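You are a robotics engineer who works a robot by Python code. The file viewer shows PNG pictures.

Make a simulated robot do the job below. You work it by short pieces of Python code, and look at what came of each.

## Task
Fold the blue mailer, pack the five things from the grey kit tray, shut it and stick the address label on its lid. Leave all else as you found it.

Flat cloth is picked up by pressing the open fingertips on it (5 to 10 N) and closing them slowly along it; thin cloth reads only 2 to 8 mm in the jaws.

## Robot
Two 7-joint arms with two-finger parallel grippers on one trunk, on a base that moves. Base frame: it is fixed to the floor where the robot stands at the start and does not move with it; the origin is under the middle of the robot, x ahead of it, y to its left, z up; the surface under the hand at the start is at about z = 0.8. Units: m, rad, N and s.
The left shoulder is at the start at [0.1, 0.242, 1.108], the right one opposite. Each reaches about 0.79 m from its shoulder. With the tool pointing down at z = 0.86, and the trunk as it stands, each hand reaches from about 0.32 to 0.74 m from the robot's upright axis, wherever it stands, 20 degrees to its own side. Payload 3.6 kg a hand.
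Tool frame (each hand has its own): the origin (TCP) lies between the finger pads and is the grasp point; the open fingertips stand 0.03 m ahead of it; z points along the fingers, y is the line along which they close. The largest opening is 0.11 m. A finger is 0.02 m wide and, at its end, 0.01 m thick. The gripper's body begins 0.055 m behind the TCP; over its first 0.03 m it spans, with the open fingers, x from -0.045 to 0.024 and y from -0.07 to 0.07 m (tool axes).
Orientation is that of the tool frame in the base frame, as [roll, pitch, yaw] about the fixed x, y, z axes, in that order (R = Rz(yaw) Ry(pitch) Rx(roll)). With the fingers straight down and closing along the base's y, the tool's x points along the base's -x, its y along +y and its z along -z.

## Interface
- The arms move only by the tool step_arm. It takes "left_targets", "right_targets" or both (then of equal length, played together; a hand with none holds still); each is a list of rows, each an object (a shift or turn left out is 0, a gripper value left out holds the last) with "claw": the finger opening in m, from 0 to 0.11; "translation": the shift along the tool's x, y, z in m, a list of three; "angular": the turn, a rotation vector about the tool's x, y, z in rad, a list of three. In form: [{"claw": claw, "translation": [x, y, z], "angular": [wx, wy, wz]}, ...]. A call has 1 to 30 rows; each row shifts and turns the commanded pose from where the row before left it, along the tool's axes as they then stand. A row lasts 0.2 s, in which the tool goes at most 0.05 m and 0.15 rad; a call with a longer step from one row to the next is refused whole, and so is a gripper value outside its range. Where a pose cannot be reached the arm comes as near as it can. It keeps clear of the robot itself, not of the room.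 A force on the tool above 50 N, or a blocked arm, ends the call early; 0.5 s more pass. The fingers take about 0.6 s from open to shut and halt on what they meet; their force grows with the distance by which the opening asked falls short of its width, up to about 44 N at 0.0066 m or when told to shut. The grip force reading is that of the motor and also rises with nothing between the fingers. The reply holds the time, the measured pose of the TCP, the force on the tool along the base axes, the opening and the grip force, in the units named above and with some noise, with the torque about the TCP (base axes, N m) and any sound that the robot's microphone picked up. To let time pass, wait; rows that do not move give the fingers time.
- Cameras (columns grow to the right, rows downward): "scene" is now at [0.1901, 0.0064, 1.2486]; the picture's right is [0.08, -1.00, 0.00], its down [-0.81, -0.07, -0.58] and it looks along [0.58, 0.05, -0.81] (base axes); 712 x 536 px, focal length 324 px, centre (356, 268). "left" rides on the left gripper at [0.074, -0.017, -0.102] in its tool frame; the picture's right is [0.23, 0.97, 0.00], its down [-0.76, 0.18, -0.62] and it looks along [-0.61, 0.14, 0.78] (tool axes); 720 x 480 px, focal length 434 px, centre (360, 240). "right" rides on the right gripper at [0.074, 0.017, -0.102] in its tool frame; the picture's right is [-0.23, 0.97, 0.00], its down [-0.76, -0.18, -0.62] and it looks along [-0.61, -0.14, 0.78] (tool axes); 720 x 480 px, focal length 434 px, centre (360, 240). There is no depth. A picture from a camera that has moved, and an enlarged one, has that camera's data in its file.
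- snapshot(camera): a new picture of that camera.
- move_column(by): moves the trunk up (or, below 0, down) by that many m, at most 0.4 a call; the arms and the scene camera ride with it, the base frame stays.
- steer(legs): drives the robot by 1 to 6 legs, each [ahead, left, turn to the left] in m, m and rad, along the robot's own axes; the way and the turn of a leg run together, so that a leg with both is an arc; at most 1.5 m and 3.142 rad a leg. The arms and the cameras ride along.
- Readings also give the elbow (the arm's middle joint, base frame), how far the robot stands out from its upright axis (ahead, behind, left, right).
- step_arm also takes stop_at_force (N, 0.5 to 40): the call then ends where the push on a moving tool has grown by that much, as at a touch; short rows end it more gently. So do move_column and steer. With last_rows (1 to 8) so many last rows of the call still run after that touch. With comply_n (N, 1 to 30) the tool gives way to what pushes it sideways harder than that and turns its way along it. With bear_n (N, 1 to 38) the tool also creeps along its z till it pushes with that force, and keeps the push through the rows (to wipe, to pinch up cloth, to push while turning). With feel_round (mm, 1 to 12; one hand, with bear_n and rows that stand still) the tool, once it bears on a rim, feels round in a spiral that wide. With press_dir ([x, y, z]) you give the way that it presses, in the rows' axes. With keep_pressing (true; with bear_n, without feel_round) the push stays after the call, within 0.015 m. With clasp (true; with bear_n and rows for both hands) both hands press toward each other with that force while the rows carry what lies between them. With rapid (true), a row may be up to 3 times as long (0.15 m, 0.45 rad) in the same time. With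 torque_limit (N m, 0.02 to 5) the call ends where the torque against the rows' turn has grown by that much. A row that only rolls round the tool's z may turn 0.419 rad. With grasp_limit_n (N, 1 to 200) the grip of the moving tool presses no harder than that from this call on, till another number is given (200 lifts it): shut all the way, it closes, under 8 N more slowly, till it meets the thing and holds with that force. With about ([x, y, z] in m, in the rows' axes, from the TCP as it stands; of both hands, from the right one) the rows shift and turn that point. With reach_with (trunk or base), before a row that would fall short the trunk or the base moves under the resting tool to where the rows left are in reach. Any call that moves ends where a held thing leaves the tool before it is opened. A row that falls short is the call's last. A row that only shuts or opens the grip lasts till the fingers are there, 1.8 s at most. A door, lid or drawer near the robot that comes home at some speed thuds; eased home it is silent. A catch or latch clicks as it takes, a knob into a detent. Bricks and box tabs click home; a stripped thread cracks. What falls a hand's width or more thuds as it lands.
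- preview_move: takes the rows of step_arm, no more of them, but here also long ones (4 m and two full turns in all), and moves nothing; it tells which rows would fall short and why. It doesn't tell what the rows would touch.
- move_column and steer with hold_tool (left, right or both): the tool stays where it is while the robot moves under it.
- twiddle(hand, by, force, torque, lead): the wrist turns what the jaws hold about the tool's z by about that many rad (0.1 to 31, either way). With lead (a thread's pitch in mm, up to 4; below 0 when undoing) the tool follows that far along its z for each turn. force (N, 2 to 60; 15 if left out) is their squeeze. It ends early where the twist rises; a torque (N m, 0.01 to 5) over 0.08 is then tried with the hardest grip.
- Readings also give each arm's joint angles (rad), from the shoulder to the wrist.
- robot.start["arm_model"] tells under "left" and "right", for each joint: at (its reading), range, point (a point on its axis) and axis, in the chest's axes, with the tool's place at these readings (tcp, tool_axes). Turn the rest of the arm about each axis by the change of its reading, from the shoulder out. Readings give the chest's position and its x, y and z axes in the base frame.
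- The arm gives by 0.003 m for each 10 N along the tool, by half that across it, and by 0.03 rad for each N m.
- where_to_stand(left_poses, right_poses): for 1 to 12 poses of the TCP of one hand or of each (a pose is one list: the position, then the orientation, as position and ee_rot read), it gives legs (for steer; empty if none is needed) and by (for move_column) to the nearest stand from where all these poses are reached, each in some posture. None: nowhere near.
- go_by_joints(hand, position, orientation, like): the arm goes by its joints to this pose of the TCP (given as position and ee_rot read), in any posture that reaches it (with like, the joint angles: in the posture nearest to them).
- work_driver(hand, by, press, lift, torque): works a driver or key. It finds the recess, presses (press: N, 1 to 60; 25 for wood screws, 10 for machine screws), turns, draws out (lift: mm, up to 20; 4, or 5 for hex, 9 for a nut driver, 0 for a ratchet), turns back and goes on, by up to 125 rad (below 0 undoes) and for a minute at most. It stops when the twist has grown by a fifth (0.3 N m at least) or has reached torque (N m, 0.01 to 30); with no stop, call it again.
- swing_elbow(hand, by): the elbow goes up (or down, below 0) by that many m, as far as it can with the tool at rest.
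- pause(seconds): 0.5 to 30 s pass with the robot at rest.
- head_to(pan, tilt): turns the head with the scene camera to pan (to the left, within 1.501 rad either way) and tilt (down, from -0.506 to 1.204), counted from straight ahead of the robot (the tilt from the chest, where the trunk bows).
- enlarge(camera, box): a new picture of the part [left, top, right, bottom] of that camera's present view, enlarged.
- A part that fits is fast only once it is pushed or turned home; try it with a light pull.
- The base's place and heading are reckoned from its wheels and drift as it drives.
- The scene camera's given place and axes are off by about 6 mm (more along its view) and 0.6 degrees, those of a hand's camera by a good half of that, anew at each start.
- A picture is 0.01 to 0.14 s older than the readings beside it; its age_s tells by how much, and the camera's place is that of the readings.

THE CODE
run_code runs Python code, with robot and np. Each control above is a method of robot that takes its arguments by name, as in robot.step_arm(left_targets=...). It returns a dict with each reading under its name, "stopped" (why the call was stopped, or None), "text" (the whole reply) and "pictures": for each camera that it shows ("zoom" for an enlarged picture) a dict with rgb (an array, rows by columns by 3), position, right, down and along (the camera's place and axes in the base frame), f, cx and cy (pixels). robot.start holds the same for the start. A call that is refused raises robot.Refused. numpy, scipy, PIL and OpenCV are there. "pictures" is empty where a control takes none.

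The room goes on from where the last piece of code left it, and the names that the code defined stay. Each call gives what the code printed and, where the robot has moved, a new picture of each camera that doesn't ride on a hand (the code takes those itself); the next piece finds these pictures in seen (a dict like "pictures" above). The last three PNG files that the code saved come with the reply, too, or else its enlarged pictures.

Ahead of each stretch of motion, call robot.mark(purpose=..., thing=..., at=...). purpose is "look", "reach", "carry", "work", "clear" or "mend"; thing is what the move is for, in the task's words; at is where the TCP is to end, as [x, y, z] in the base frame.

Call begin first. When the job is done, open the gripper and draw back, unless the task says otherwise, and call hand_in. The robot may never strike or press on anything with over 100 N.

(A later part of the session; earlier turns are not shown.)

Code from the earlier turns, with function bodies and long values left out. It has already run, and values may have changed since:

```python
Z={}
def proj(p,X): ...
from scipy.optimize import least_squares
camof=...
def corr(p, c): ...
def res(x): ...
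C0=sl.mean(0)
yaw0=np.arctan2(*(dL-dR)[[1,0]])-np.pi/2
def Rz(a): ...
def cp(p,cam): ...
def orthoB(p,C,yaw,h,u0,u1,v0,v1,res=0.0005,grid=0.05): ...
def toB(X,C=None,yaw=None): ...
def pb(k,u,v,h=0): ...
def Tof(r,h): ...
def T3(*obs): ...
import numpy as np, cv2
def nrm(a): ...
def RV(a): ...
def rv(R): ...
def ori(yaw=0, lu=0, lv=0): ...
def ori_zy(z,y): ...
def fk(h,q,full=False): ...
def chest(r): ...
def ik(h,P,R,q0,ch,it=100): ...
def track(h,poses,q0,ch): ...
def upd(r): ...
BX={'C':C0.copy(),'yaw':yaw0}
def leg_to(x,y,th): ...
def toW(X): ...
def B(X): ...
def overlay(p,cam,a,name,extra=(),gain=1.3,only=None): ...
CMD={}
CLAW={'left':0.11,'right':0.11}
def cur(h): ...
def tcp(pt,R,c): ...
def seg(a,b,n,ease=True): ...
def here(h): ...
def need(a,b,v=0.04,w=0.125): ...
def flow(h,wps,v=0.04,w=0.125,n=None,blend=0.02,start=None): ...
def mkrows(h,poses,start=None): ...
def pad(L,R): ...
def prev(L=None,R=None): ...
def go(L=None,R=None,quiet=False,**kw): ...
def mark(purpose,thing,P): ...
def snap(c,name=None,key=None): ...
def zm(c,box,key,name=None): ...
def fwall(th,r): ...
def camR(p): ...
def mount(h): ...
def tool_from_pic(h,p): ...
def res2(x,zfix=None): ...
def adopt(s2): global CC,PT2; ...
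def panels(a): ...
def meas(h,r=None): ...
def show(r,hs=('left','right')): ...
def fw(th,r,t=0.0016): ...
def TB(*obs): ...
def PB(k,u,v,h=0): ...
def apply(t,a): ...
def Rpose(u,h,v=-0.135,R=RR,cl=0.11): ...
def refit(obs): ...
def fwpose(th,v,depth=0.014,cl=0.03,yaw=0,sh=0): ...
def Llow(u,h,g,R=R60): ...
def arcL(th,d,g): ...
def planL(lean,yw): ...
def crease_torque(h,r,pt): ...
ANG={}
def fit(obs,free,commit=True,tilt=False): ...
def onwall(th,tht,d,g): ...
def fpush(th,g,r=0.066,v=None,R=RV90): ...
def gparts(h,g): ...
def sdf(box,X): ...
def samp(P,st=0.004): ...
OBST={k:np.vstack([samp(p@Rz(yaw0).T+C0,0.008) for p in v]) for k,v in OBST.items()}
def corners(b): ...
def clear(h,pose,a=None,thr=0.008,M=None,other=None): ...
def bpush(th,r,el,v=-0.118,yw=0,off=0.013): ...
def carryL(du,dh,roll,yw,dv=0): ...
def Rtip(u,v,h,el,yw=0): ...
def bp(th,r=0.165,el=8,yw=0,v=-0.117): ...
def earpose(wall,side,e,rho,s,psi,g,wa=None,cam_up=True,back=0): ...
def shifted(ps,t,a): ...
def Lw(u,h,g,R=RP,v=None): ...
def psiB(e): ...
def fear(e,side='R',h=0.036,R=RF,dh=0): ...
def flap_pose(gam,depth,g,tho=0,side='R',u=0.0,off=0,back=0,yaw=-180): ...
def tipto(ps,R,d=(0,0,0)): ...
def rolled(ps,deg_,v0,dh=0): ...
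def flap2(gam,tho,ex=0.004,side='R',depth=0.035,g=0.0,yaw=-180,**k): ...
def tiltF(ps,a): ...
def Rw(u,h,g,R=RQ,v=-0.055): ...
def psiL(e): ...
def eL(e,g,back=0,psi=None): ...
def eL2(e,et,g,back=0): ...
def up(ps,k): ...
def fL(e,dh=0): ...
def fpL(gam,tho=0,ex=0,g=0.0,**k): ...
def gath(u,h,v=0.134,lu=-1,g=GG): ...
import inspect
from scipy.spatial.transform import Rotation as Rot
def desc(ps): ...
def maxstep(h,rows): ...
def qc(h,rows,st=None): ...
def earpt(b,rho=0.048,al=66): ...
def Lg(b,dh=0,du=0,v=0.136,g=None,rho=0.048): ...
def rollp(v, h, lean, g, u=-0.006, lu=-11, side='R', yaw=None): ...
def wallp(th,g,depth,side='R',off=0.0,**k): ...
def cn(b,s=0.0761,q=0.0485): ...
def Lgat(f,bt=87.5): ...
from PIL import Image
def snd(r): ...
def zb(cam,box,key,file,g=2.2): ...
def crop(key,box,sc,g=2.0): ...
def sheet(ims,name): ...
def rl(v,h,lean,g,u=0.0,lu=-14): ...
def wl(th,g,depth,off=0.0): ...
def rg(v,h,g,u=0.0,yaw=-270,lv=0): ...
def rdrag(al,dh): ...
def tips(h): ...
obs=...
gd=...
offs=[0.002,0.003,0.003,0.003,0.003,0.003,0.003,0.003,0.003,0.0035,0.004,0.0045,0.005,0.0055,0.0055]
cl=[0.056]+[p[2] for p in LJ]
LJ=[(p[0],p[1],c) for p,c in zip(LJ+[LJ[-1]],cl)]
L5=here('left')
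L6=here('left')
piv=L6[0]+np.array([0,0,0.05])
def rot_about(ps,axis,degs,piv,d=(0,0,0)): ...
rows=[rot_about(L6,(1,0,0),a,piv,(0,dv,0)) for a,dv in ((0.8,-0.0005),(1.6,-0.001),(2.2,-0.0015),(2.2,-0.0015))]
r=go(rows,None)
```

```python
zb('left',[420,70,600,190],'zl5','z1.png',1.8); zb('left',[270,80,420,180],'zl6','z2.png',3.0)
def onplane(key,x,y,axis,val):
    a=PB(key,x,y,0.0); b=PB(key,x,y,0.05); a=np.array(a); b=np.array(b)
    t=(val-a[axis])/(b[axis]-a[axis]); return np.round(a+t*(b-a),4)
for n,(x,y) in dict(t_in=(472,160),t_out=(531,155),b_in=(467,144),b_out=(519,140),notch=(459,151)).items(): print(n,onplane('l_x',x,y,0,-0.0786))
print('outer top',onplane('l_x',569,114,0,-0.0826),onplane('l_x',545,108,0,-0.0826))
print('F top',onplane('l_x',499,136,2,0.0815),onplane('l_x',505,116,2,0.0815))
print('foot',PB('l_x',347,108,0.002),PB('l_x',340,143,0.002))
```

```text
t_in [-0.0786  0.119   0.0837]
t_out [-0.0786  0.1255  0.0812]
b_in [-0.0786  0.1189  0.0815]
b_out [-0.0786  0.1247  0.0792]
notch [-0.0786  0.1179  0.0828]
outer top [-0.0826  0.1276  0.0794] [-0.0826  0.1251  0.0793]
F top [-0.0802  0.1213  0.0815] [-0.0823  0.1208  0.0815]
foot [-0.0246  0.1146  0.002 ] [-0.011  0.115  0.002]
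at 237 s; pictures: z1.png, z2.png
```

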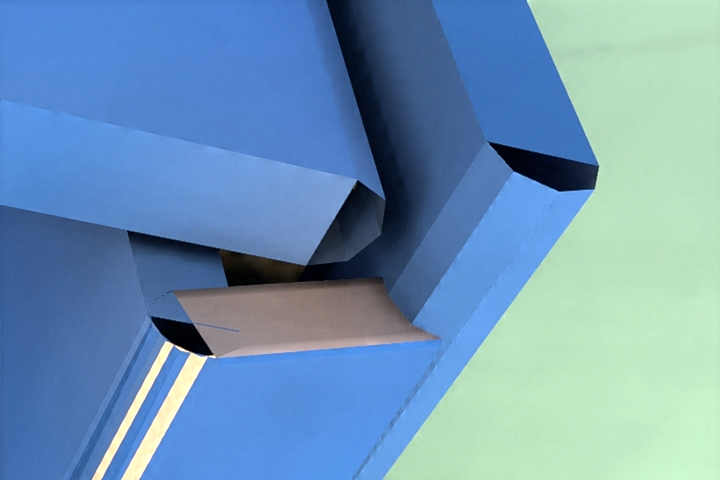

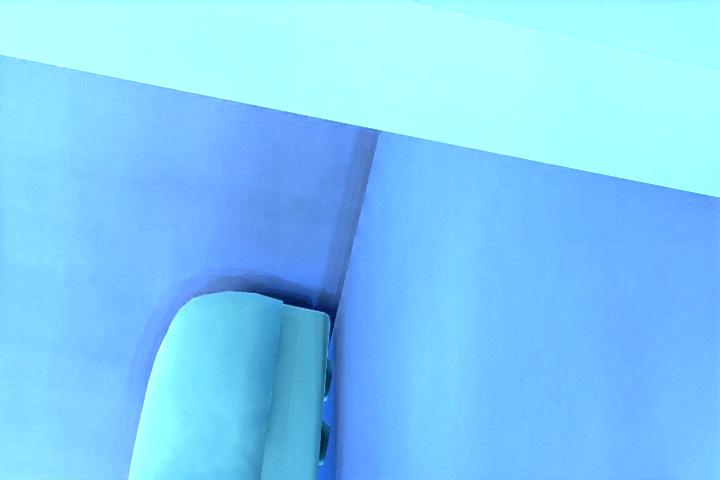

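```python
L7=here('left'); piv=L7[0]+np.array([0,-0.002,0.05])
rows=[rot_about(L7,(1,0,0),a,piv,(0,dv,dh)) for a,dv,dh in ((0.8,0,0.0003),(1.6,0.0,0.0007),(1.6,0.0,0.0007))]
r=go(rows,None)
print(snd(r),r['right_wrist_force'],Rz(BX['yaw']).T@np.array(r['left_torque']))
snap('left','l.png','l_y')
```

```text
t 238.0 stopped: None
  left B [-0.0086  0.1231  0.0339] F [ -0.8 -10.   15.1] gap 0.0146 gf 4.8 q [ 1.52  0.39 -1.54  1.93  1.73 -2.01  2.22]
   stops so far : 2, the hardest at 68 N
   left err mm [-1.4 -4.   6.9] deg [-0.9  0.4 -0.1]
[] [0.9, 1.6, 14.1] [-0.378   0.4191 -0.02  ]
at 238 s; pictures: scene, l.png
```

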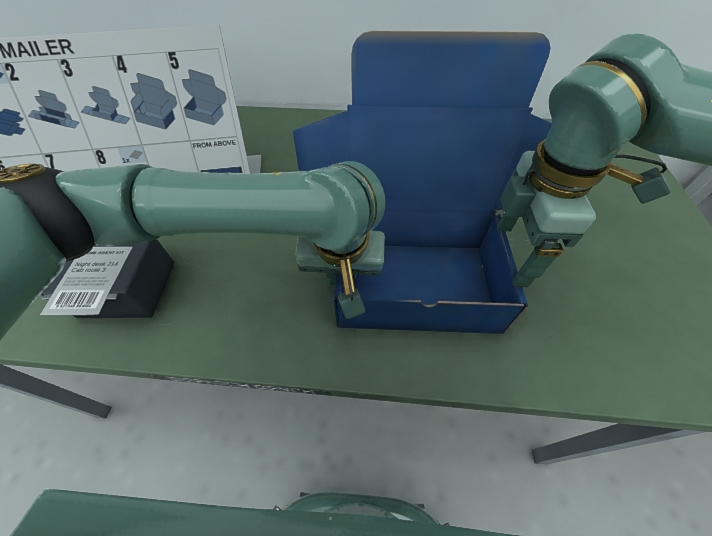

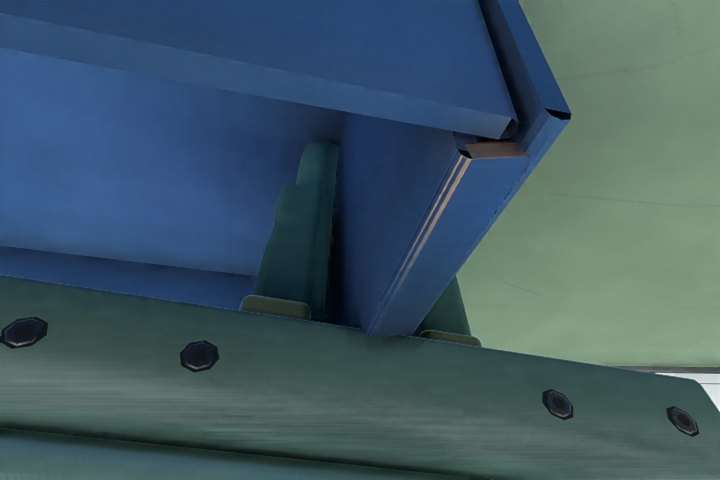

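```python
zb('left',[420,70,600,190],'zl7','z1.png',1.8); zb('left',[270,80,420,180],'zl8','z2.png',2.2)
for n,(x,y) in dict(t_in=(471,159),t_out=(530,155),b_in=(466,143),b_out=(517,141)).items(): print(n,onplane('l_y',x,y,0,-0.0786))
print('outer top',onplane('l_y',571,117,0,-0.0826),onplane('l_y',548,110,0,-0.0826))
print('F top',onplane('l_y',500,139,2,0.0815),onplane('l_y',511,118,2,0.0815))
print('foot',PB('l_y',344,114,0.002),PB('l_y',339,143,0.002))
print('prev foot',PB('zl6',380,131,0.002),PB('zl6',338,320,0.002))
```

```text
t_in [-0.0786  0.1189  0.082 ]
t_out [-0.0786  0.1254  0.0798]
b_in [-0.0786  0.1188  0.0798]
b_out [-0.0786  0.1245  0.078 ]
outer top [-0.0826  0.1276  0.0785] [-0.0826  0.1254  0.0782]
F top [-0.0809  0.1207  0.0815] [-0.0832  0.1206  0.0815]
foot [-0.0232  0.116   0.002 ] [-0.0119  0.1165  0.002 ]
prev foot [-0.025   0.1152  0.002 ] [-0.0095  0.1154  0.002 ]
at 238 s; pictures: z1.png, z2.png
```

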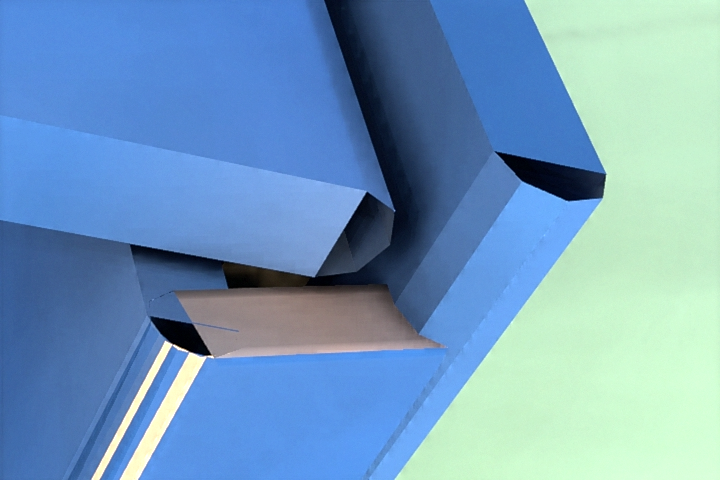

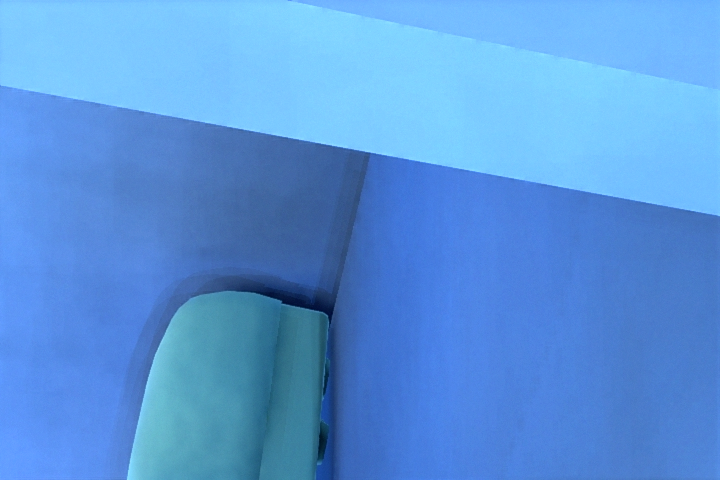

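```python
L8=here('left')
rows=[(L8[0]+np.array([0,dv,dh]),L8[1],0.0135) for dv,dh in ((0,-0.0015),(-0.0003,-0.003),(-0.0006,-0.0042),(-0.0006,-0.0042))]
r=go(rows,None)
print(snd(r),r['right_wrist_force'],Rz(BX['yaw']).T@np.array(r['left_torque']))
snap('left','l.png','l_z'); zb('left',[270,80,420,180],'zl9','z2.png',2.2)
```

```text
t 238.9 stopped: None
  left B [-0.0091  0.1238  0.0328] F [ 1.5 -9.  25.4] gap 0.0143 gf 3.7 q [ 1.51  0.39 -1.54  1.93  1.72 -2.01  2.22]
   heard : click, click
   stops so far : 2, the hardest at 68 N
   left err mm [-1.8 -2.7 10. ] deg [-1.1  0.4  0. ]
['heard: click, click'] [1.4, -0.1, 13.4] [-0.3476  0.702   0.02  ]
at 239 s; pictures: scene, l.png, z2.png
```

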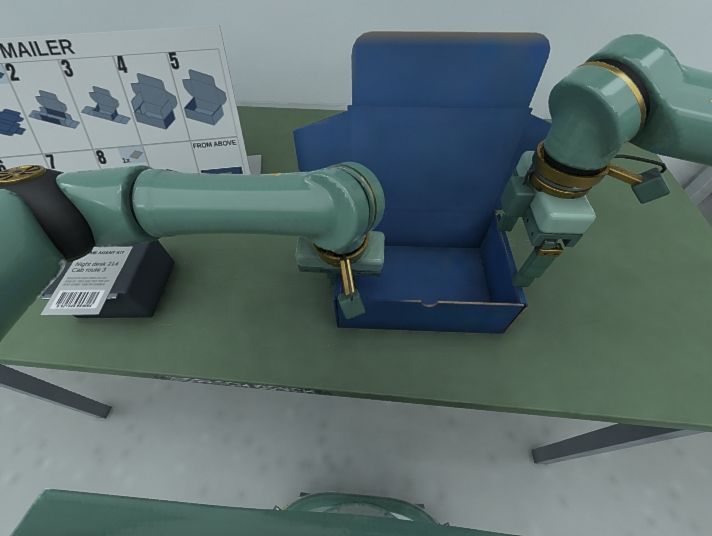

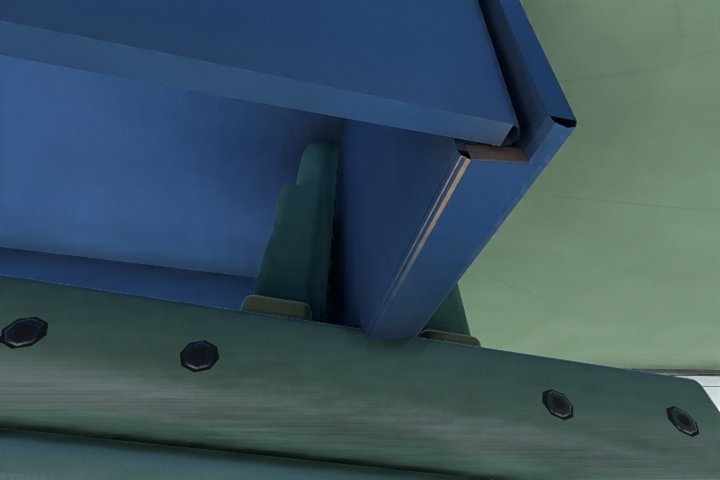

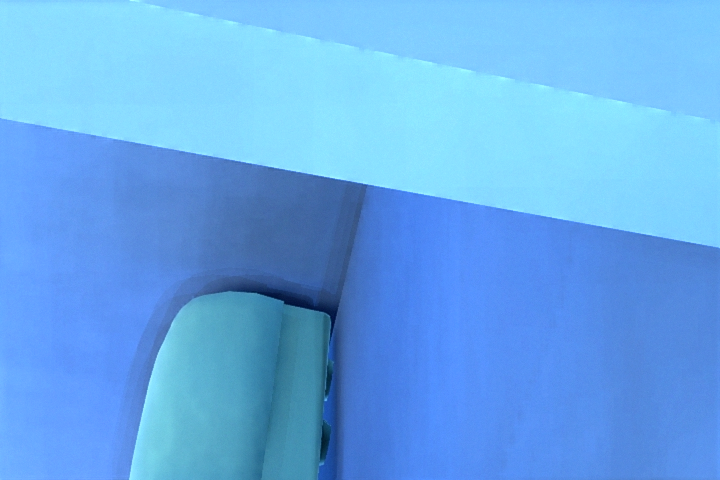

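```python
ANG.update(oL=90,iL=180,F=89,B=86)
ks=[k for k in Z if camof.get(k)=='scene']
print([(k,np.round(Z[k]['along'],2).tolist(),int(Z[k]['f'])) for k in ks[:14]])
print(robot.start['text'] if 'text' in robot.start else robot.start.keys())
print(OBST)
def thumb(k,w=474): 
    im=Image.fromarray(Z[k]['rgb']); return im.resize((w,int(im.height*w/im.width)))
sheet([thumb(k) for k in ('m','m1','m2')],'c1.png'); sheet([thumb(k) for k in ('p','t','c')],'c2.png'); sheet([thumb(k,700) for k in ('S','S2')],'c3.png')
```

```text
[('m', [0.58, 0.05, -0.81], 562), ('t', [0.58, 0.05, -0.81], 1281), ('c', [0.58, 0.05, -0.81], 1647), ('m1', [0.58, 0.05, -0.81], 1441), ('m2', [0.58, 0.05, -0.81], 1085), ('m3', [0.58, 0.05, -0.81], 1281), ('m4', [0.58, 0.05, -0.81], 1098), ('p', [0.58, 0.05, -0.81], 1647), ('S', [0.58, 0.05, -0.81], 324), ('n1', [0.58, -0.09, -0.81], 576), ('n2', [0.58, -0.09, -0.81], 1153), ('n3', [0.58, -0.09, -0.81], 640), ('n4', [0.58, -0.09, -0.81], 964), ('n5', [0.58, -0.09, -0.81], 964)]
time_s: 0.0
left_position: [0.4616, 0.2189, 1.0717]
left_ee_rot: [3.141, 0.0, -3.141]
left_wrist_force: [0.8, -0.2, 0.1]
left_torque: [0.03, -0.01, -0.03]
left_finger_gap: 0.11
left_grasp_force: 0.1
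left_joint angles: [2.231, 0.85, -1.606, 1.916, 2.702, -2.169, 1.854]
left_elbow: [0.3081, 0.4566, 1.2014]
right_position: [0.3991, -0.1026, 1.1128]
right_ee_rot: [3.141, -0.003, 3.142]
right_wrist_force: [0.2, -0.9, -0.1]
right_torque: [0.01, 0.01, 0.0]
right_finger_gap: 0.1097
right_grasp_force: 0.1
right_joint angles: [2.395, 0.557, -1.592, 1.96, -1.662, 2.023, -2.395]
right_elbow: [0.3311, -0.3821, 1.2649]
trunk travel left (down, up): [-0.225, 0.538]
robot x, y, heading: [-0.0023, 0.0011, -0.004]
stands out: [0.516, 0.27, 0.521, 0.44]
chest position: [0.081, -0.0002, 1.1133]
chest axes: [[0.9747, 0.0, -0.2234], [0.0, 1.0, -0.0001], [0.2234, 0.0001, 0.9747]]
head pan, tilt: [0.084, 0.948]
{'printer': array([[0.5608, 0.2658, 0.8764],
       [0.5608, 0.2658, 0.8764],
       [0.5608, 0.2658, 0.8764],
       ...,
       [0.4936, 0.213 , 0.8249],
       [0.4936, 0.213 , 0.8147],
       [0.4936, 0.213 , 0.8044]], shape=(416, 3)), 'card': array([[0.7901, 0.2614, 0.9294],
       [0.7901, 0.2614, 0.9294],
       [0.7901, 0.2614, 0.9294],
       ...,
       [0.7048, 0.0527, 0.8175],
       [0.6999, 0.0527, 0.811 ],
       [0.6949, 0.0527, 0.8044]], shape=(2912, 3))}
at 239 s; pictures: c1.png, c2.png, c3.png
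```

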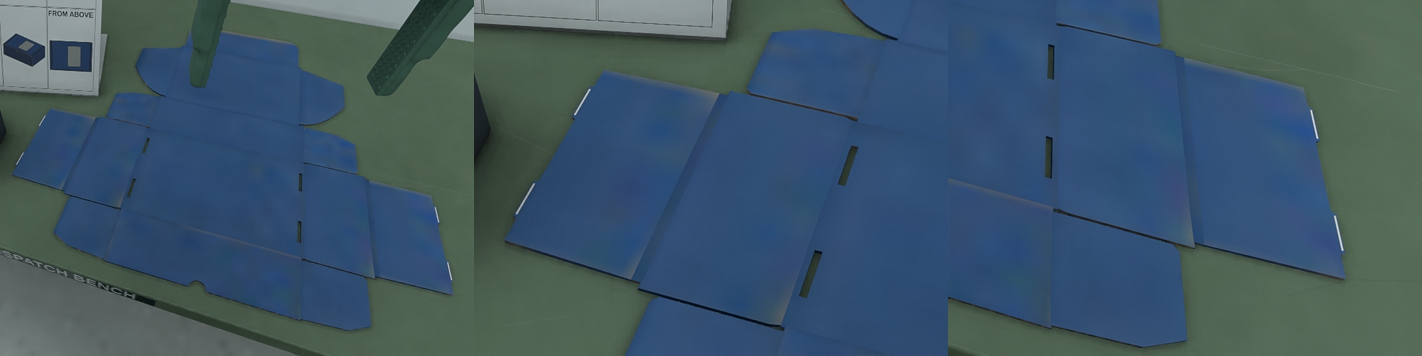

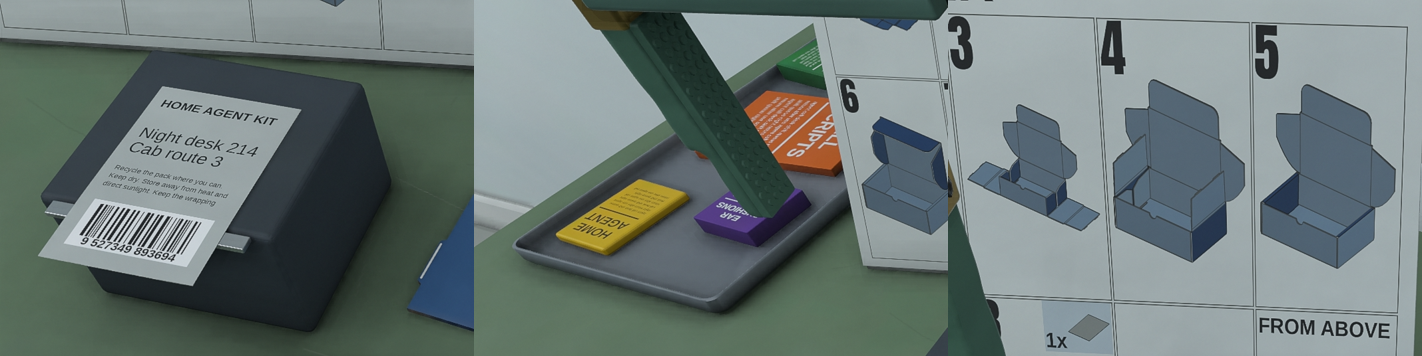

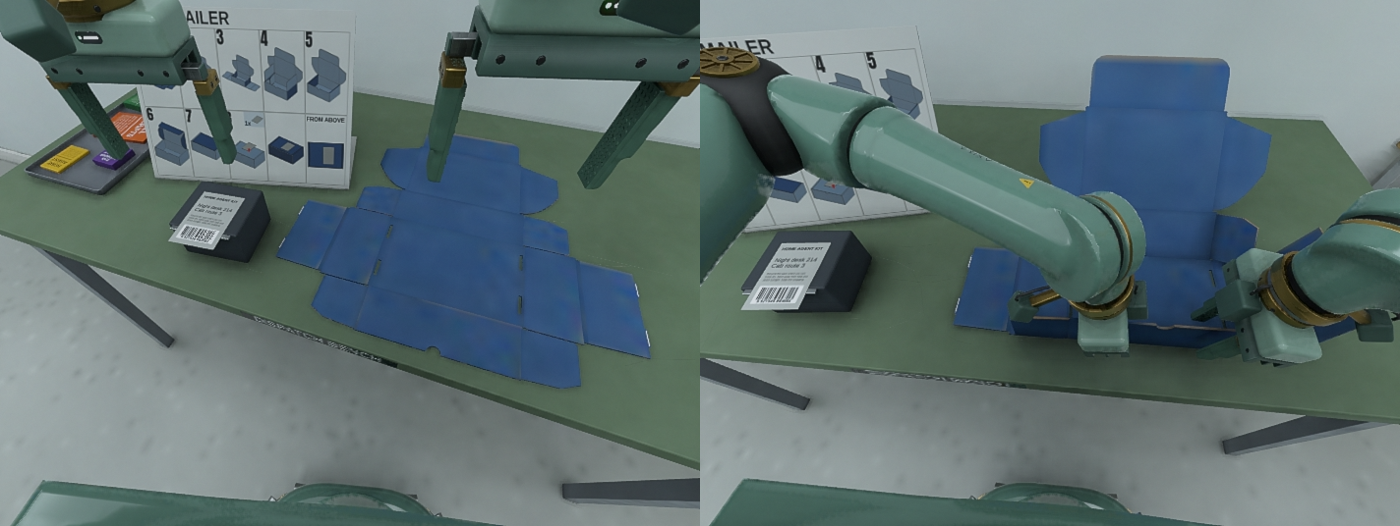

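```python
l0=(np.array([-0.0073,0.121,0.040]),ori(0,-14,-1),0.03)
l1=(np.array([-0.012,0.121,0.125]),ori(0,-13,0),0.04)
l2=(np.array([-0.085,0.20,0.20]),ori(-20,-4,0),0.08)
LK=qc('left',[l0]+flow('left',[l1,l2],v=0.04,w=0.125,blend=0.02,start=l0))
r1=rg(-0.122,0.10,CLAW['right']); r2=(np.array([-0.085,-0.14,0.20]),ori(-232,-4,0),CLAW['right'])
RK=flow('right',[r1,r2],v=0.035,w=0.125,blend=0.01)
print(len(LK),len(RK),maxstep('left',LK),maxstep('right',RK))
for p in LK: print(np.round(p[0],3),clear('left',p,ANG,0.008))
for p in RK: print(np.round(p[0],3),clear('right',p,ANG,0.008))
if prev(LK,RK):
    mark('clear','folded mailer',LK[-1][0])
    r=go(LK,RK)
    zb('scene',[290,170,560,350],'zs24','z1.png',1.7); snap('scene',None,'s_box')
```

```text
8 7 [0.034 0.101] [0.022 0.119]
[-0.007  0.121  0.04 ] ['body/oL 5', 'body/iL 5']
[-0.009  0.121  0.066] []
[-0.01   0.121  0.097] []
[-0.017  0.126  0.127] []
[-0.034  0.145  0.148] []
[-0.053  0.166  0.167] []
[-0.07   0.184  0.185] []
[-0.085  0.2    0.2  ] []
[-0.003 -0.122  0.131] []
[-0.016 -0.125  0.143] []
[-0.03  -0.128  0.155] []
[-0.045 -0.132  0.167] []
[-0.06  -0.135  0.179] []
[-0.074 -0.138  0.191] []
[-0.085 -0.14   0.2  ] []
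preview: 8 rows: every row is in reach
t 241.2 stopped: None
  left B [-0.084   0.1998  0.1998] F [ 1.1 -0.3  0.1] gap 0.0804 gf 0.1 q [ 1.9   0.67 -1.37  2.26  2.48 -2.14  2.03]
  right B [-0.0854 -0.1377  0.1979] F [ 0.2 -0.2 -0.1] gap 0.0888 gf 0.1 q [ 2.03  0.96 -1.51  2.29 -2.05  2.03  1.54]
   stops so far : 2, the hardest at 68 N
   left err mm [ 1.  -0.2 -0.2] deg [-0.  -0.2  0. ]
   right err mm [-0.4  2.3 -2.1] deg [-0.2  0.1  0.1]
at 241 s; pictures: scene, z1.png
```

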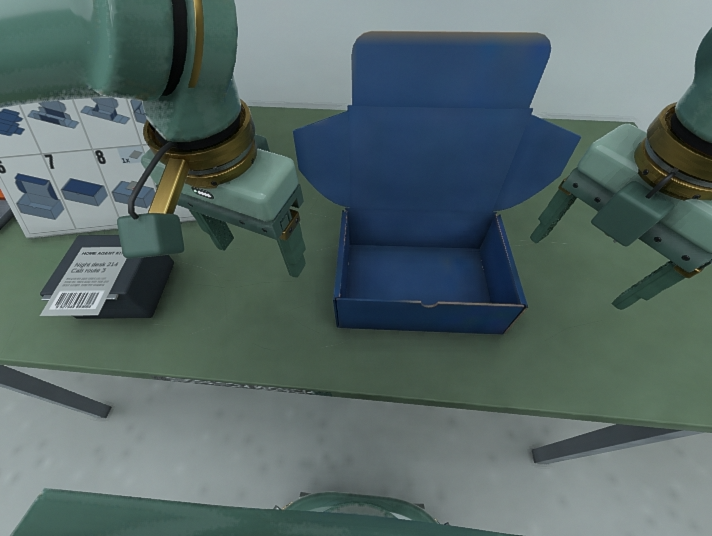

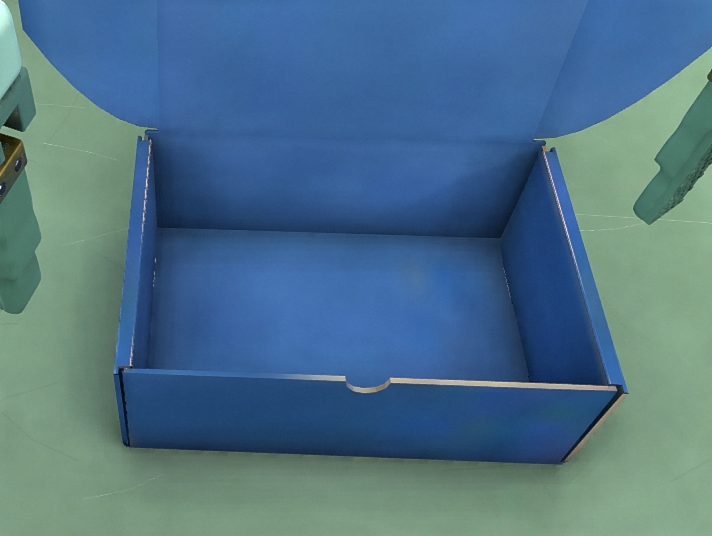

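```python
obs=[('zs24',123,369,'F',1),('zs24',619,387,'F',2),('zs24',129,445,'F',0),('zs24',562,461,'F',3),('zs24',146,131,'B',1),('zs24',545,141,'B',2),('s_box',361,32,'tuck',2),('s_box',541,34,'tuck',3),('s_box',294,131,'wL',5),('s_box',581,135,'wR',5)]
f=fit(obs,['F','B','lid'],commit=True)
print(BX, np.round(B(np.array([0.037,-0.029,0.8])),3))
mark('look','grey kit tray',here('left')[0])
r=robot.head_to(pan=1.0,tilt=0.9); upd(r)
snap('scene',None,'s_left')
```

```text
{'x': -0.7, 'y': 2.2, 'yaw': 0.0, 'F': 91.3, 'B': 85.2, 'lid': -1.0} res px [1.1 1.7 2.9 3.5 0.1 0.2 0.9 4.2 0.5 1.8]
{'C': array([ 0.4825, -0.2063,  0.8026]), 'yaw': np.float64(-0.2145647681970573)} [-0.473  0.078 -0.003]
at 243 s; pictures: scene
```

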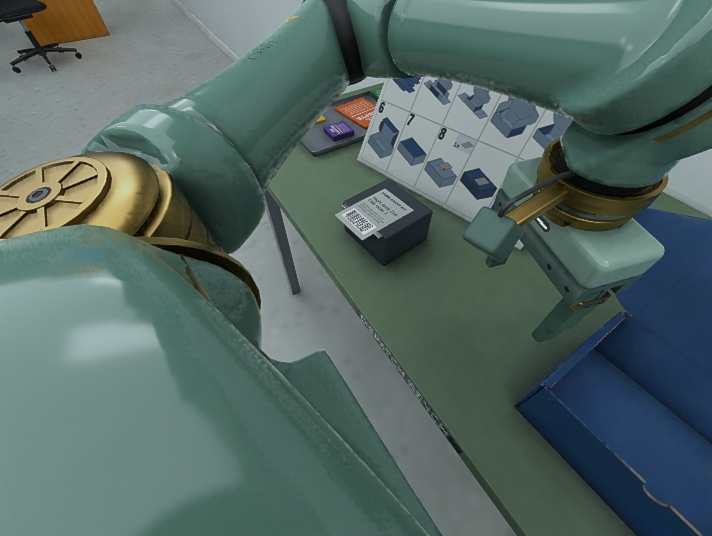

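```python
def toW0(X): return C0+Rz(yaw0)@np.array(X,float)
print(C0,yaw0, toB(np.array([0.037,-0.029,0.8])))
T=toW0([-0.455,0.60,0]); lg=leg_to(T[0],T[1],yaw0); print(T,lg)
```

```text
[ 0.5148 -0.1375  0.8044] -0.24345575156011745 [-0.4898 -0.0099 -0.0044]
[0.2178 0.5545 0.8044] [0.03375316779639961, 0.6099551007375486, 0.003544248439882547]
at 243 s; pictures: none, as the robot has not moved
```

```python
mark('reach','things in the grey kit tray',here('left')[0]+np.array([0.03,0.61,0]))
r=robot.steer(legs=[lg]); upd(r); CMD.clear(); print(r['stopped'],r['robot x, y, heading'])
r=robot.head_to(pan=0.42,tilt=0.8); upd(r)
snap('scene',None,'s_tray'); snap('left','l.png','l_tray'); snap('right','r.png','r_tray')
print(toB(np.array(r['left_position'])),toB(np.array(r['right_position'])))
```

```text
None [0.2132, 0.5504, -0.233]
[-0.0671  0.7285  0.1961] [-0.0535  0.3905  0.1959]
at 248 s; pictures: scene, l.png, r.png
```

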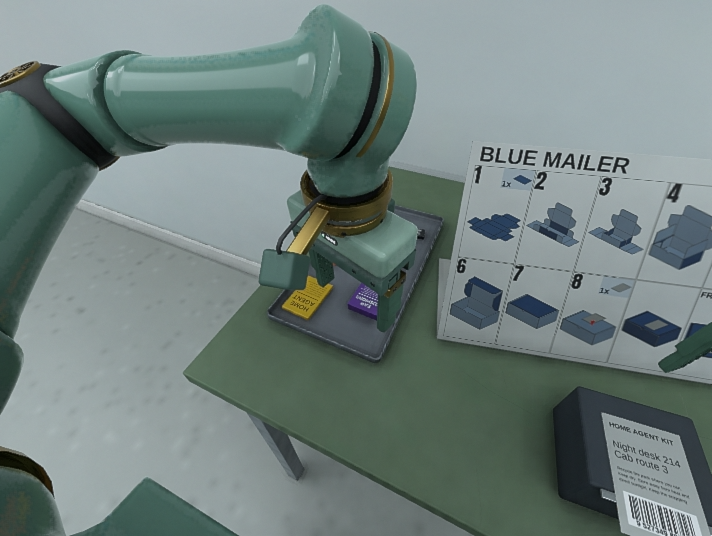

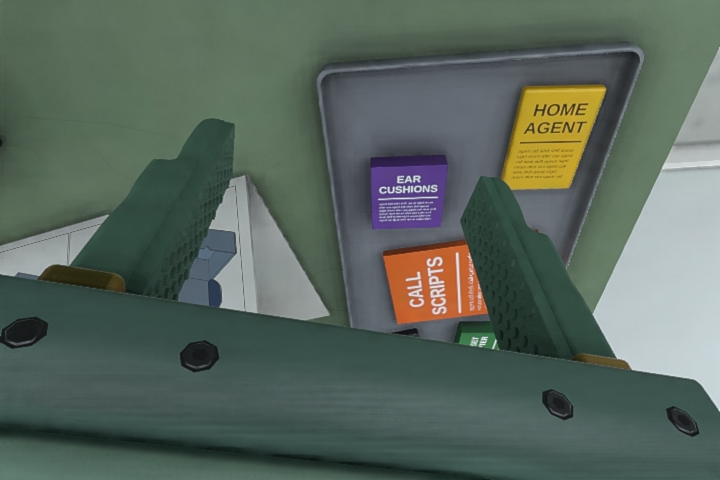

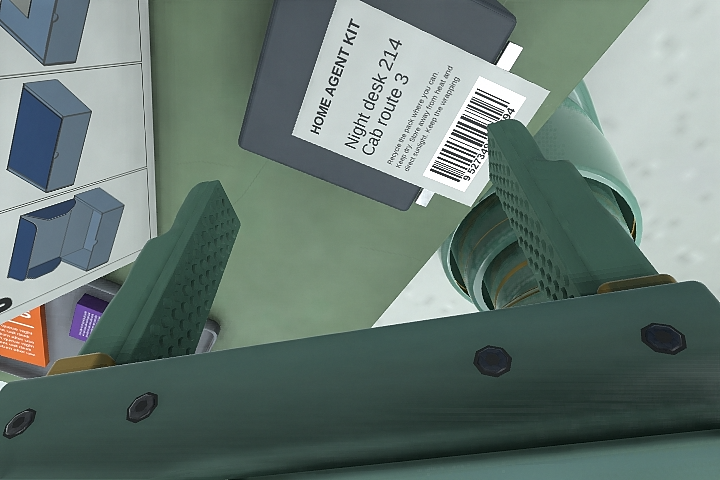

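```python
zm('left',[330,50,660,270],'lt1','z1.png'); zm('left',[350,215,560,355],'lt2','z2.png'); zm('scene',[255,190,465,370],'st1','z3.png')
zm('right',[0,260,240,420],'rt1','z4.png'); zm('right',[220,0,580,240],'rt2','z5.png')
sheet([Image.open('z1.png'),Image.open('z2.png')],'c1.png'); sheet([Image.open('z3.png'),Image.open('z4.png')],'c2.png'); Image.open('z5.png').save('c3.png')
```

```text
at 248 s; pictures: c1.png, c2.png, c3.png
```

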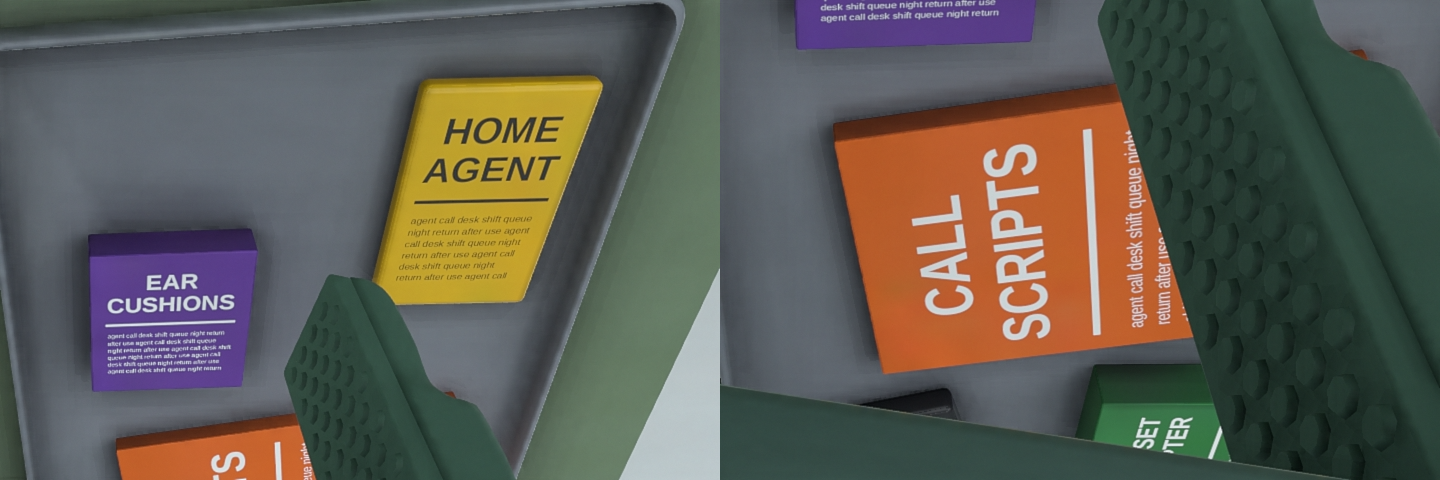

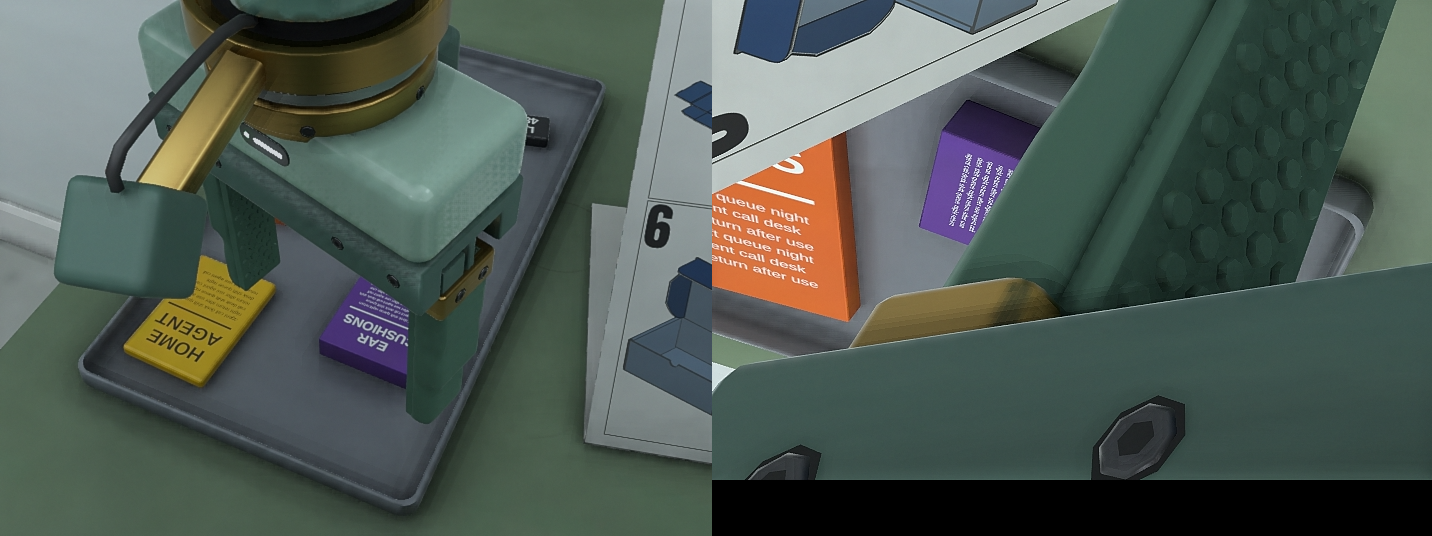

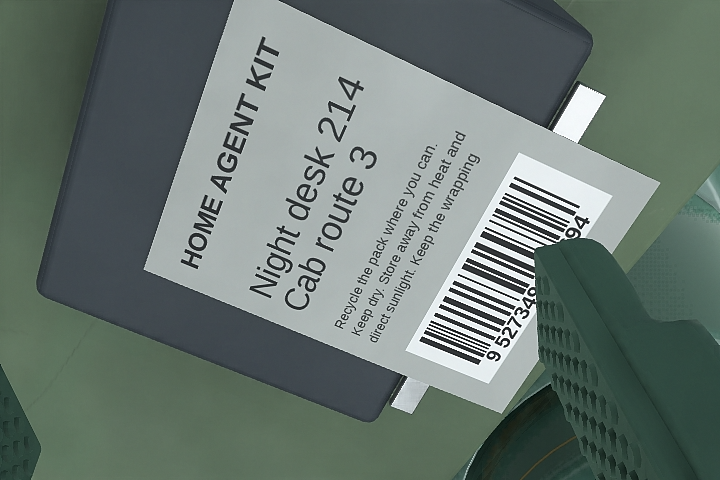

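```python
def TT(*o):
    x=TB(*o); return x
print('yel top NL',TT(('lt1',601,90),('st1',124,345)))
print('yel top NR',TT(('lt1',419,92),('st1',203,378)))
print('yel bot NR',TT(('lt1',422,79),('st1',202,387)))
print('yel top FL',TT(('lt1',524,301),('st1',201,256)))
print('pur top NL',TT(('lt1',258,251),('st1',319,335)))
print('pur bot NL',TT(('lt1',251,229),('st1',320,352)))
print('pur top FR',TT(('lt1',92,391),('rt1',230,129)))
print('pur top FL',TT(('lt1',242,387),('rt1',207,227)))
print('ora bot NL',TT(('lt2',643,51),('rt1',148,299)))
print('tray NL',TT(('l_tray',641,46),('st1',80,365)))
print('tray NR',TT(('l_tray',320,70),('st1',413,507)))
print('label',[np.round(toB(toW(PB('rt2',x,y,0.0738))),4) for x,y in ((145,270),(503,413),(660,183))])
```

```text
yel top NL (array([0.0361, 0.9733, 0.0011]), [0.0001, 0.0001])
yel top NR (array([0.0185, 0.9071, 0.0255]), [0.0001, 0.0001])
yel bot NR (array([0.0243, 0.9141, 0.0054]), [0.0005, 0.0005])
yel top FL (array([ 0.139 ,  0.9811, -0.0266]), [0.0004, 0.0004])
pur top NL (array([0.0746, 0.8634, 0.017 ]), [0.001, 0.001])
pur bot NL (array([ 0.0764,  0.8639, -0.001 ]), [0.0005, 0.0005])
pur top FR (array([0.1319, 0.8018, 0.0148]), [0.0005, 0.0005])
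pur top FL (array([0.1362, 0.8595, 0.0151]), [0.0003, 0.0003])
ora bot NL (array([ 0.1645,  0.9491, -0.0023]), [0.0001, 0.0001])
tray NL (array([-0.0097,  0.9629,  0.0438]), [0.0003, 0.0003])
tray NR (array([-0.0002,  0.7787,  0.0035]), [0.0016, 0.0016])
label [array([-0.0274,  0.435 ,  0.072 ]), array([-0.1401,  0.4248,  0.072 ]), array([-0.1332,  0.35  ,  0.072 ])]
at 248 s; pictures: none, as the robot has not moved
```

```python
def rayB(key,x,y):
    a=np.array(PB(key,x,y,0.0)); b=np.array(PB(key,x,y,0.05)); return a,(b-a)/np.linalg.norm(b-a)
def bcorner(p,su,sv,top,h0):
    c,s=np.cos(np.radians(p[2])),np.sin(np.radians(p[2])); a,b=su*p[3]/2,sv*p[4]/2
    return np.array([p[0]+c*a-s*b,p[1]+s*a+c*b,h0+top*p[5]])
def fitbox(obs,p0,h0=-0.001,fix={}):
    rays=[rayB(k,x,y) for k,x,y,_ in obs]
    def res(p):
        o=[]
        for (a,d),ob in zip(rays,obs):
            X=bcorner(p,*ob[3],h0)-a; o+=list(X-d*(X@d))
        return np.r_[o,[(p[i]-v) for i,v in fix.items()],(p-np.array(p0))*np.array([1e-3,1e-3,1e-6,1e-3,1e-3,1e-3])]
    s=least_squares(res,np.array(p0,float)); e=np.linalg.norm(s.fun[:3*len(obs)].reshape(-1,3),axis=1)
    print(np.round(s.x,4),'res mm',np.round(e*1000,1)); return s.x
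IT={}
IT['yel']=fitbox([('lt1',602,89,(-1,1,1)),('lt1',418,91,(-1,-1,1)),('lt1',524,302,(1,1,1)),('lt1',422,78,(-1,-1,0)),('lt1',598,75,(-1,1,0)),('st1',123,345,(-1,1,1)),('st1',203,379,(-1,-1,1)),('st1',276,283,(1,-1,1)),('st1',201,255,(1,1,1)),('st1',202,388,(-1,-1,0))],[0.07,0.93,0,0.085,0.055,0.007])
IT['pur']=fitbox([('lt1',89,256,(-1,-1,1)),('lt1',258,251,(-1,1,1)),('lt1',92,391,(1,-1,1)),('lt1',242,387,(1,1,1)),('lt1',88,234,(-1,-1,0)),('lt1',251,229,(-1,1,0)),('st1',319,335,(-1,1,1)),('st1',320,352,(-1,1,0)),('rt1',230,129,(1,-1,1)),('rt1',207,227,(1,1,1)),('rt1',254,100,(1,-1,0))],[0.105,0.83,0,0.06,0.06,0.017])
IT['ora']=fitbox([('lt2',113,141,(-1,-1,1)),('lt2',164,374,(1,-1,1)),('lt2',114,123,(-1,-1,0)),('lt2',643,51,(-1,1,0)),('rt1',137,320,(-1,1,1)),('rt1',148,299,(-1,1,0))],[0.21,0.88,0,0.1,0.14,0.012])
print('green near-right top/bot',PB('lt2',380,403,0.03),PB('lt2',374,366,-0.001))
print('black',PB('lt2',232,392,-0.001),PB('st1',549,147,-0.001),PB('st1',548,117,0.01))
print('tray',PB('l_tray',641,46,0.012),PB('l_tray',320,70,0.012),PB('st1',80,362,0.012),PB('st1',413,507,0.012),PB('st1',605,85,0.012))
print('card',PB('st1',585,443,-0.002),PB('st1',592,205,-0.002), PB('s_tray',473,141,0.25))
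```

```text
[ 0.0714  0.9398 -5.0053  0.0825  0.056   0.0069] res mm [0.7 1.8 0.4 1.7 1.2 0.4 1.4 0.7 0.8 0.7]
[ 0.104   0.833  -4.2352  0.0608  0.0576  0.0156] res mm [1.2 0.8 0.7 0.2 0.5 0.1 1.3 1.  0.4 0.6 2. ]
[0.2199 0.8822 3.9768 0.104  0.1396 0.0078] res mm [0.9 0.6 0.  0.3 0.7 1.2]
green near-right top/bot [0.2671 0.8795 0.03  ] [ 0.2912  0.8844 -0.001 ]
black [ 0.2995  0.8385 -0.001 ] [ 0.3087  0.7849 -0.001 ] [0.328  0.7922 0.01  ]
tray [0.003  0.9817 0.012 ] [-0.0048  0.7805  0.012 ] [0.0096 0.9838 0.012 ] [-0.0031  0.7768  0.012 ] [0.3786 0.7617 0.012 ]
card [ 0.076   0.7051 -0.002 ] [ 0.2619  0.743  -0.002 ] [0.2469 0.7347 0.25  ]
at 248 s; pictures: none, as the robot has not moved
```

```python
def tp(u,v,h,yaw,g,lu=0,lv=0):
    R=ori(yaw,lu,lv); return (np.array([u,v,h])-0.03*R[:,2],R,g)
print(desc(here('left')),desc(here('right')))
print(np.round(ori(-86)[:,1],3))
pu=IT['pur']; yP=-270+pu[2]
RW=[tp(-0.03,0.66,0.15,-255,0.088),tp(0.07,0.81,0.11,-270,0.08),tp(pu[0],pu[1]-0.002,0.05,yP,0.08)]
LW=[tp(0.02,0.95,0.17,-50,0.11),tp(0.19,1.03,0.15,-86,0.11)]
RL=qc('right',flow('right',RW,v=0.04,w=0.125,blend=0.03)); LL=qc('left',flow('left',LW,v=0.04,w=0.125,blend=0.03))
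print(len(RL),len(LL),maxstep('right',RL),maxstep('left',LL))
for i,p in enumerate(RL): print(np.round(p[0],3),clear('right',p,ANG,0.04,other=LL[min(i,len(LL)-1)]))
pg=tp(pu[0],pu[1]-0.002,0.003,yP,0.08); print(clear('right',pg,ANG,0.05,other=LL[-1]))
print(prev(LL,RL+[pg]))
```

```text
P=[-0.0282  0.8054  0.1979] z=[ 0.07   0.003 -0.998] y=[0.329 0.944 0.026] c=0.08 P=[-0.0259  0.4675  0.1982] z=[ 0.072  0.005 -0.997] y=[-0.779 -0.624 -0.06 ] c=0.08821067657036628
[0.998 0.07  0.   ]
13 11 [0.039 0.082] [0.036 0.119]
[-0.026  0.495  0.196] []
[-0.027  0.526  0.193] []
[-0.028  0.56   0.189] []
[-0.029  0.596  0.186] []
[-0.029  0.634  0.182] []
[-0.021  0.669  0.177] []
[-0.002  0.702  0.169] []
[0.019 0.733 0.161] []
[0.039 0.764 0.152] []
[0.059 0.792 0.144] []
[0.076 0.812 0.127] []
[0.091 0.823 0.103] []
[0.104 0.831 0.08 ] []
['cam/card 45', 'tip+/table 5', 'fing+/table 37', 'tip-/table 5', 'fing-/table 37']
preview: 14 rows: right hand would fall short: row 14 (row 14: joint 2 at its end (1 is at the shoulder); short by 0.035 m and 0.0 rad; the last pose is in reach with the trunk moved by -0.1 m; with reach_with the robot looks for a place from which the rows are in reach)
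False
at 248 s; pictures: scene
```

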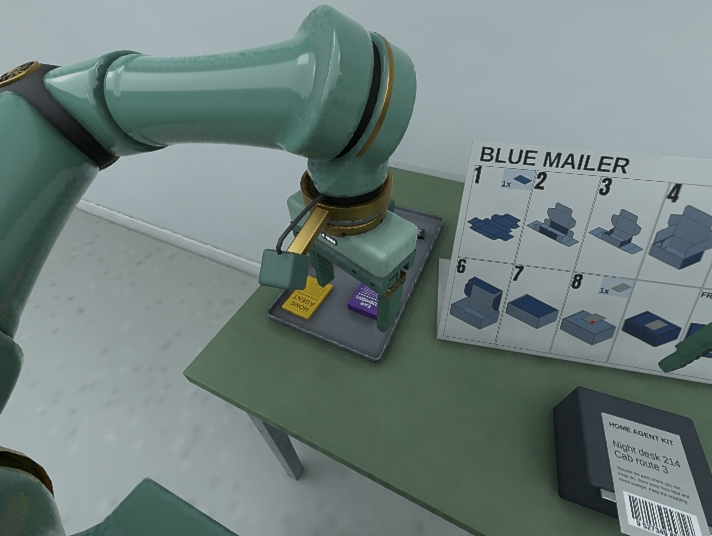

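```python
def wpose(ps):
    Rw=Rz(BX['yaw'])@ps[1]; return list(map(float,toW(ps[0])))+list(map(float,Rot.from_matrix(Rw).as_euler('xyz')))
print(np.round(wpose(here('left')),3), r['left_position'], r['left_ee_rot'])
pO=tp(0.22,0.875,0.002,-86,0.11); pG=tp(0.315,0.91,0.004,-86,0.08); pK=tp(0.315,0.81,0.002,-90,0.06); pY=tp(0.071,0.94,0.001,-185,0.08)
def wts(L,R):
    kw={}
    if L: kw['left_poses']=[wpose(p) for p in L]
    if R: kw['right_poses']=[wpose(p) for p in R]
    o=robot.where_to_stand(**kw); print(o['text'][:400])
wts([pO],[pg]); wts([pG,pK],None); wts([pG],[pY]); wts([pO,pG,pK],[pg,pY])
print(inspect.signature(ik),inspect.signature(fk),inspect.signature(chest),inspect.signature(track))
print(B(np.array([0.2132,0.5504,0.8])), r['stands out'], r['chest position'])
print(robot.start['arm_model']['right'])
```

```text
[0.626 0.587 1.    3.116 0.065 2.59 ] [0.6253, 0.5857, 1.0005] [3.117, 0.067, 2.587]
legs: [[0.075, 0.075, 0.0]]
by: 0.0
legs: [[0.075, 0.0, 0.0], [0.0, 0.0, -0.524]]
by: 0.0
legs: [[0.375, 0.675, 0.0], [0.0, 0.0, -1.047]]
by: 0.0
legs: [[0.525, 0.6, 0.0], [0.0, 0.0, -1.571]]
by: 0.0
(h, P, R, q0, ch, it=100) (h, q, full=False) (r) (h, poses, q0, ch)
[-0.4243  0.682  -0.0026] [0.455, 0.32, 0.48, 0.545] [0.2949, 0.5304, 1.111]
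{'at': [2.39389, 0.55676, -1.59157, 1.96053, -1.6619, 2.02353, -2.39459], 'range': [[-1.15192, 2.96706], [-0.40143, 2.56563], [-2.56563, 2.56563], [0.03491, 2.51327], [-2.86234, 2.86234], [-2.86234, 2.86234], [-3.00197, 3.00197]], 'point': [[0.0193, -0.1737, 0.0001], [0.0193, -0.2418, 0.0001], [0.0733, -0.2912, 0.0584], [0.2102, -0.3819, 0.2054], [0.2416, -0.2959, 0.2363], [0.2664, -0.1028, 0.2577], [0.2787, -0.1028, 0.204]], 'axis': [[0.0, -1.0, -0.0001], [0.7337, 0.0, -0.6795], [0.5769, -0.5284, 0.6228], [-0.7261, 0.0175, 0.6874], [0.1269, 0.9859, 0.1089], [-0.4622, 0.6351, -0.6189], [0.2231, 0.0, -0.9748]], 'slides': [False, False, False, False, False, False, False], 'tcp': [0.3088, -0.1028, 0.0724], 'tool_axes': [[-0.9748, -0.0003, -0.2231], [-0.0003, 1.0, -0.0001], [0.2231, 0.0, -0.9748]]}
at 248 s; pictures: scene
```

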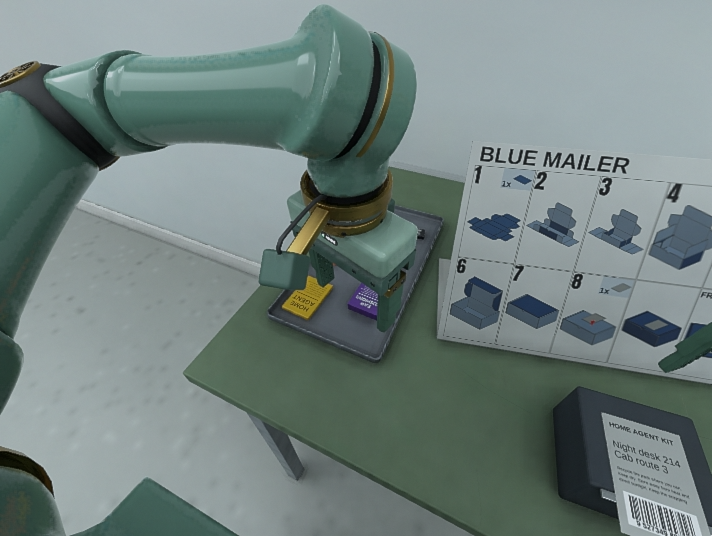

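```python
def sh(ps,du,dv): return (ps[0]-np.array([du,dv,0]),ps[1],ps[2])
pY=tp(0.071,0.94,0.001,-275,0.092); pG=tp(0.32,0.915,0.004,0,0.09,lu=-20); pK=tp(0.315,0.81,0.002,0,0.08,lu=-20)
up=lambda p,d:(p[0]+np.array([0,0,d]),p[1],p[2])
for du,v in ((0.025,0.83),(0.025,0.85),(0.025,0.87),(0.0,0.85)):
    dv=v-0.682; print('stand',du,v)
    Lp=flow('left',[sh(up(pO,0.12),du,dv),sh(pO,du,dv)]); Rp_=flow('right',[sh(up(pY,0.1),du,dv),sh(pY,du,dv)])
    prev(Lp,None); prev(None,Rp_)
for du,v in ((0.025,0.75),(0.025,0.77)):
    dv=v-0.682; print('stand',du,v)
    prev(flow('left',[sh(up(pG,0.12),du,dv),sh(pG,du,dv)]),None); prev(None,flow('right',[sh(up(pg,0.1),du,dv),sh(pg,du,dv)]))
for du,v in ((0.025,0.60),):
    dv=v-0.682; prev(flow('left',[sh(up(pK,0.12),du,dv),sh(pK,du,dv)]),None)
```

```text
stand 0.025 0.83
preview: 14 rows: every row is in reach
preview: 13 rows: right hand would fall short: row 10, 11, 12, 13 (row 10: the arm would meet the other arm; short by 0.012 m and 0.017 rad; another posture of the arm reaches the last pose; with reach_with the robot looks for a place from which the rows are in reach)
stand 0.025 0.85
preview: 14 rows: every row is in reach
preview: 12 rows: right hand would fall short: row 10, 11, 12 (row 10: the arm would meet the other arm; short by 0.019 m and 0.0 rad; another posture of the arm reaches the last pose; with reach_with the robot looks for a place from which the rows are in reach)
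stand 0.025 0.87
preview: 14 rows: every row is in reach
preview: 12 rows: every row is in reach
stand 0.0 0.85
preview: 14 rows: every row is in reach
preview: 12 rows: every row is in reach
stand 0.025 0.75
preview: 13 rows: every row is in reach
preview: 12 rows: every row is in reach
stand 0.025 0.77
preview: 13 rows: every row is in reach
preview: 12 rows: every row is in reach
preview: 13 rows: every row is in reach
at 248 s; pictures: scene
```

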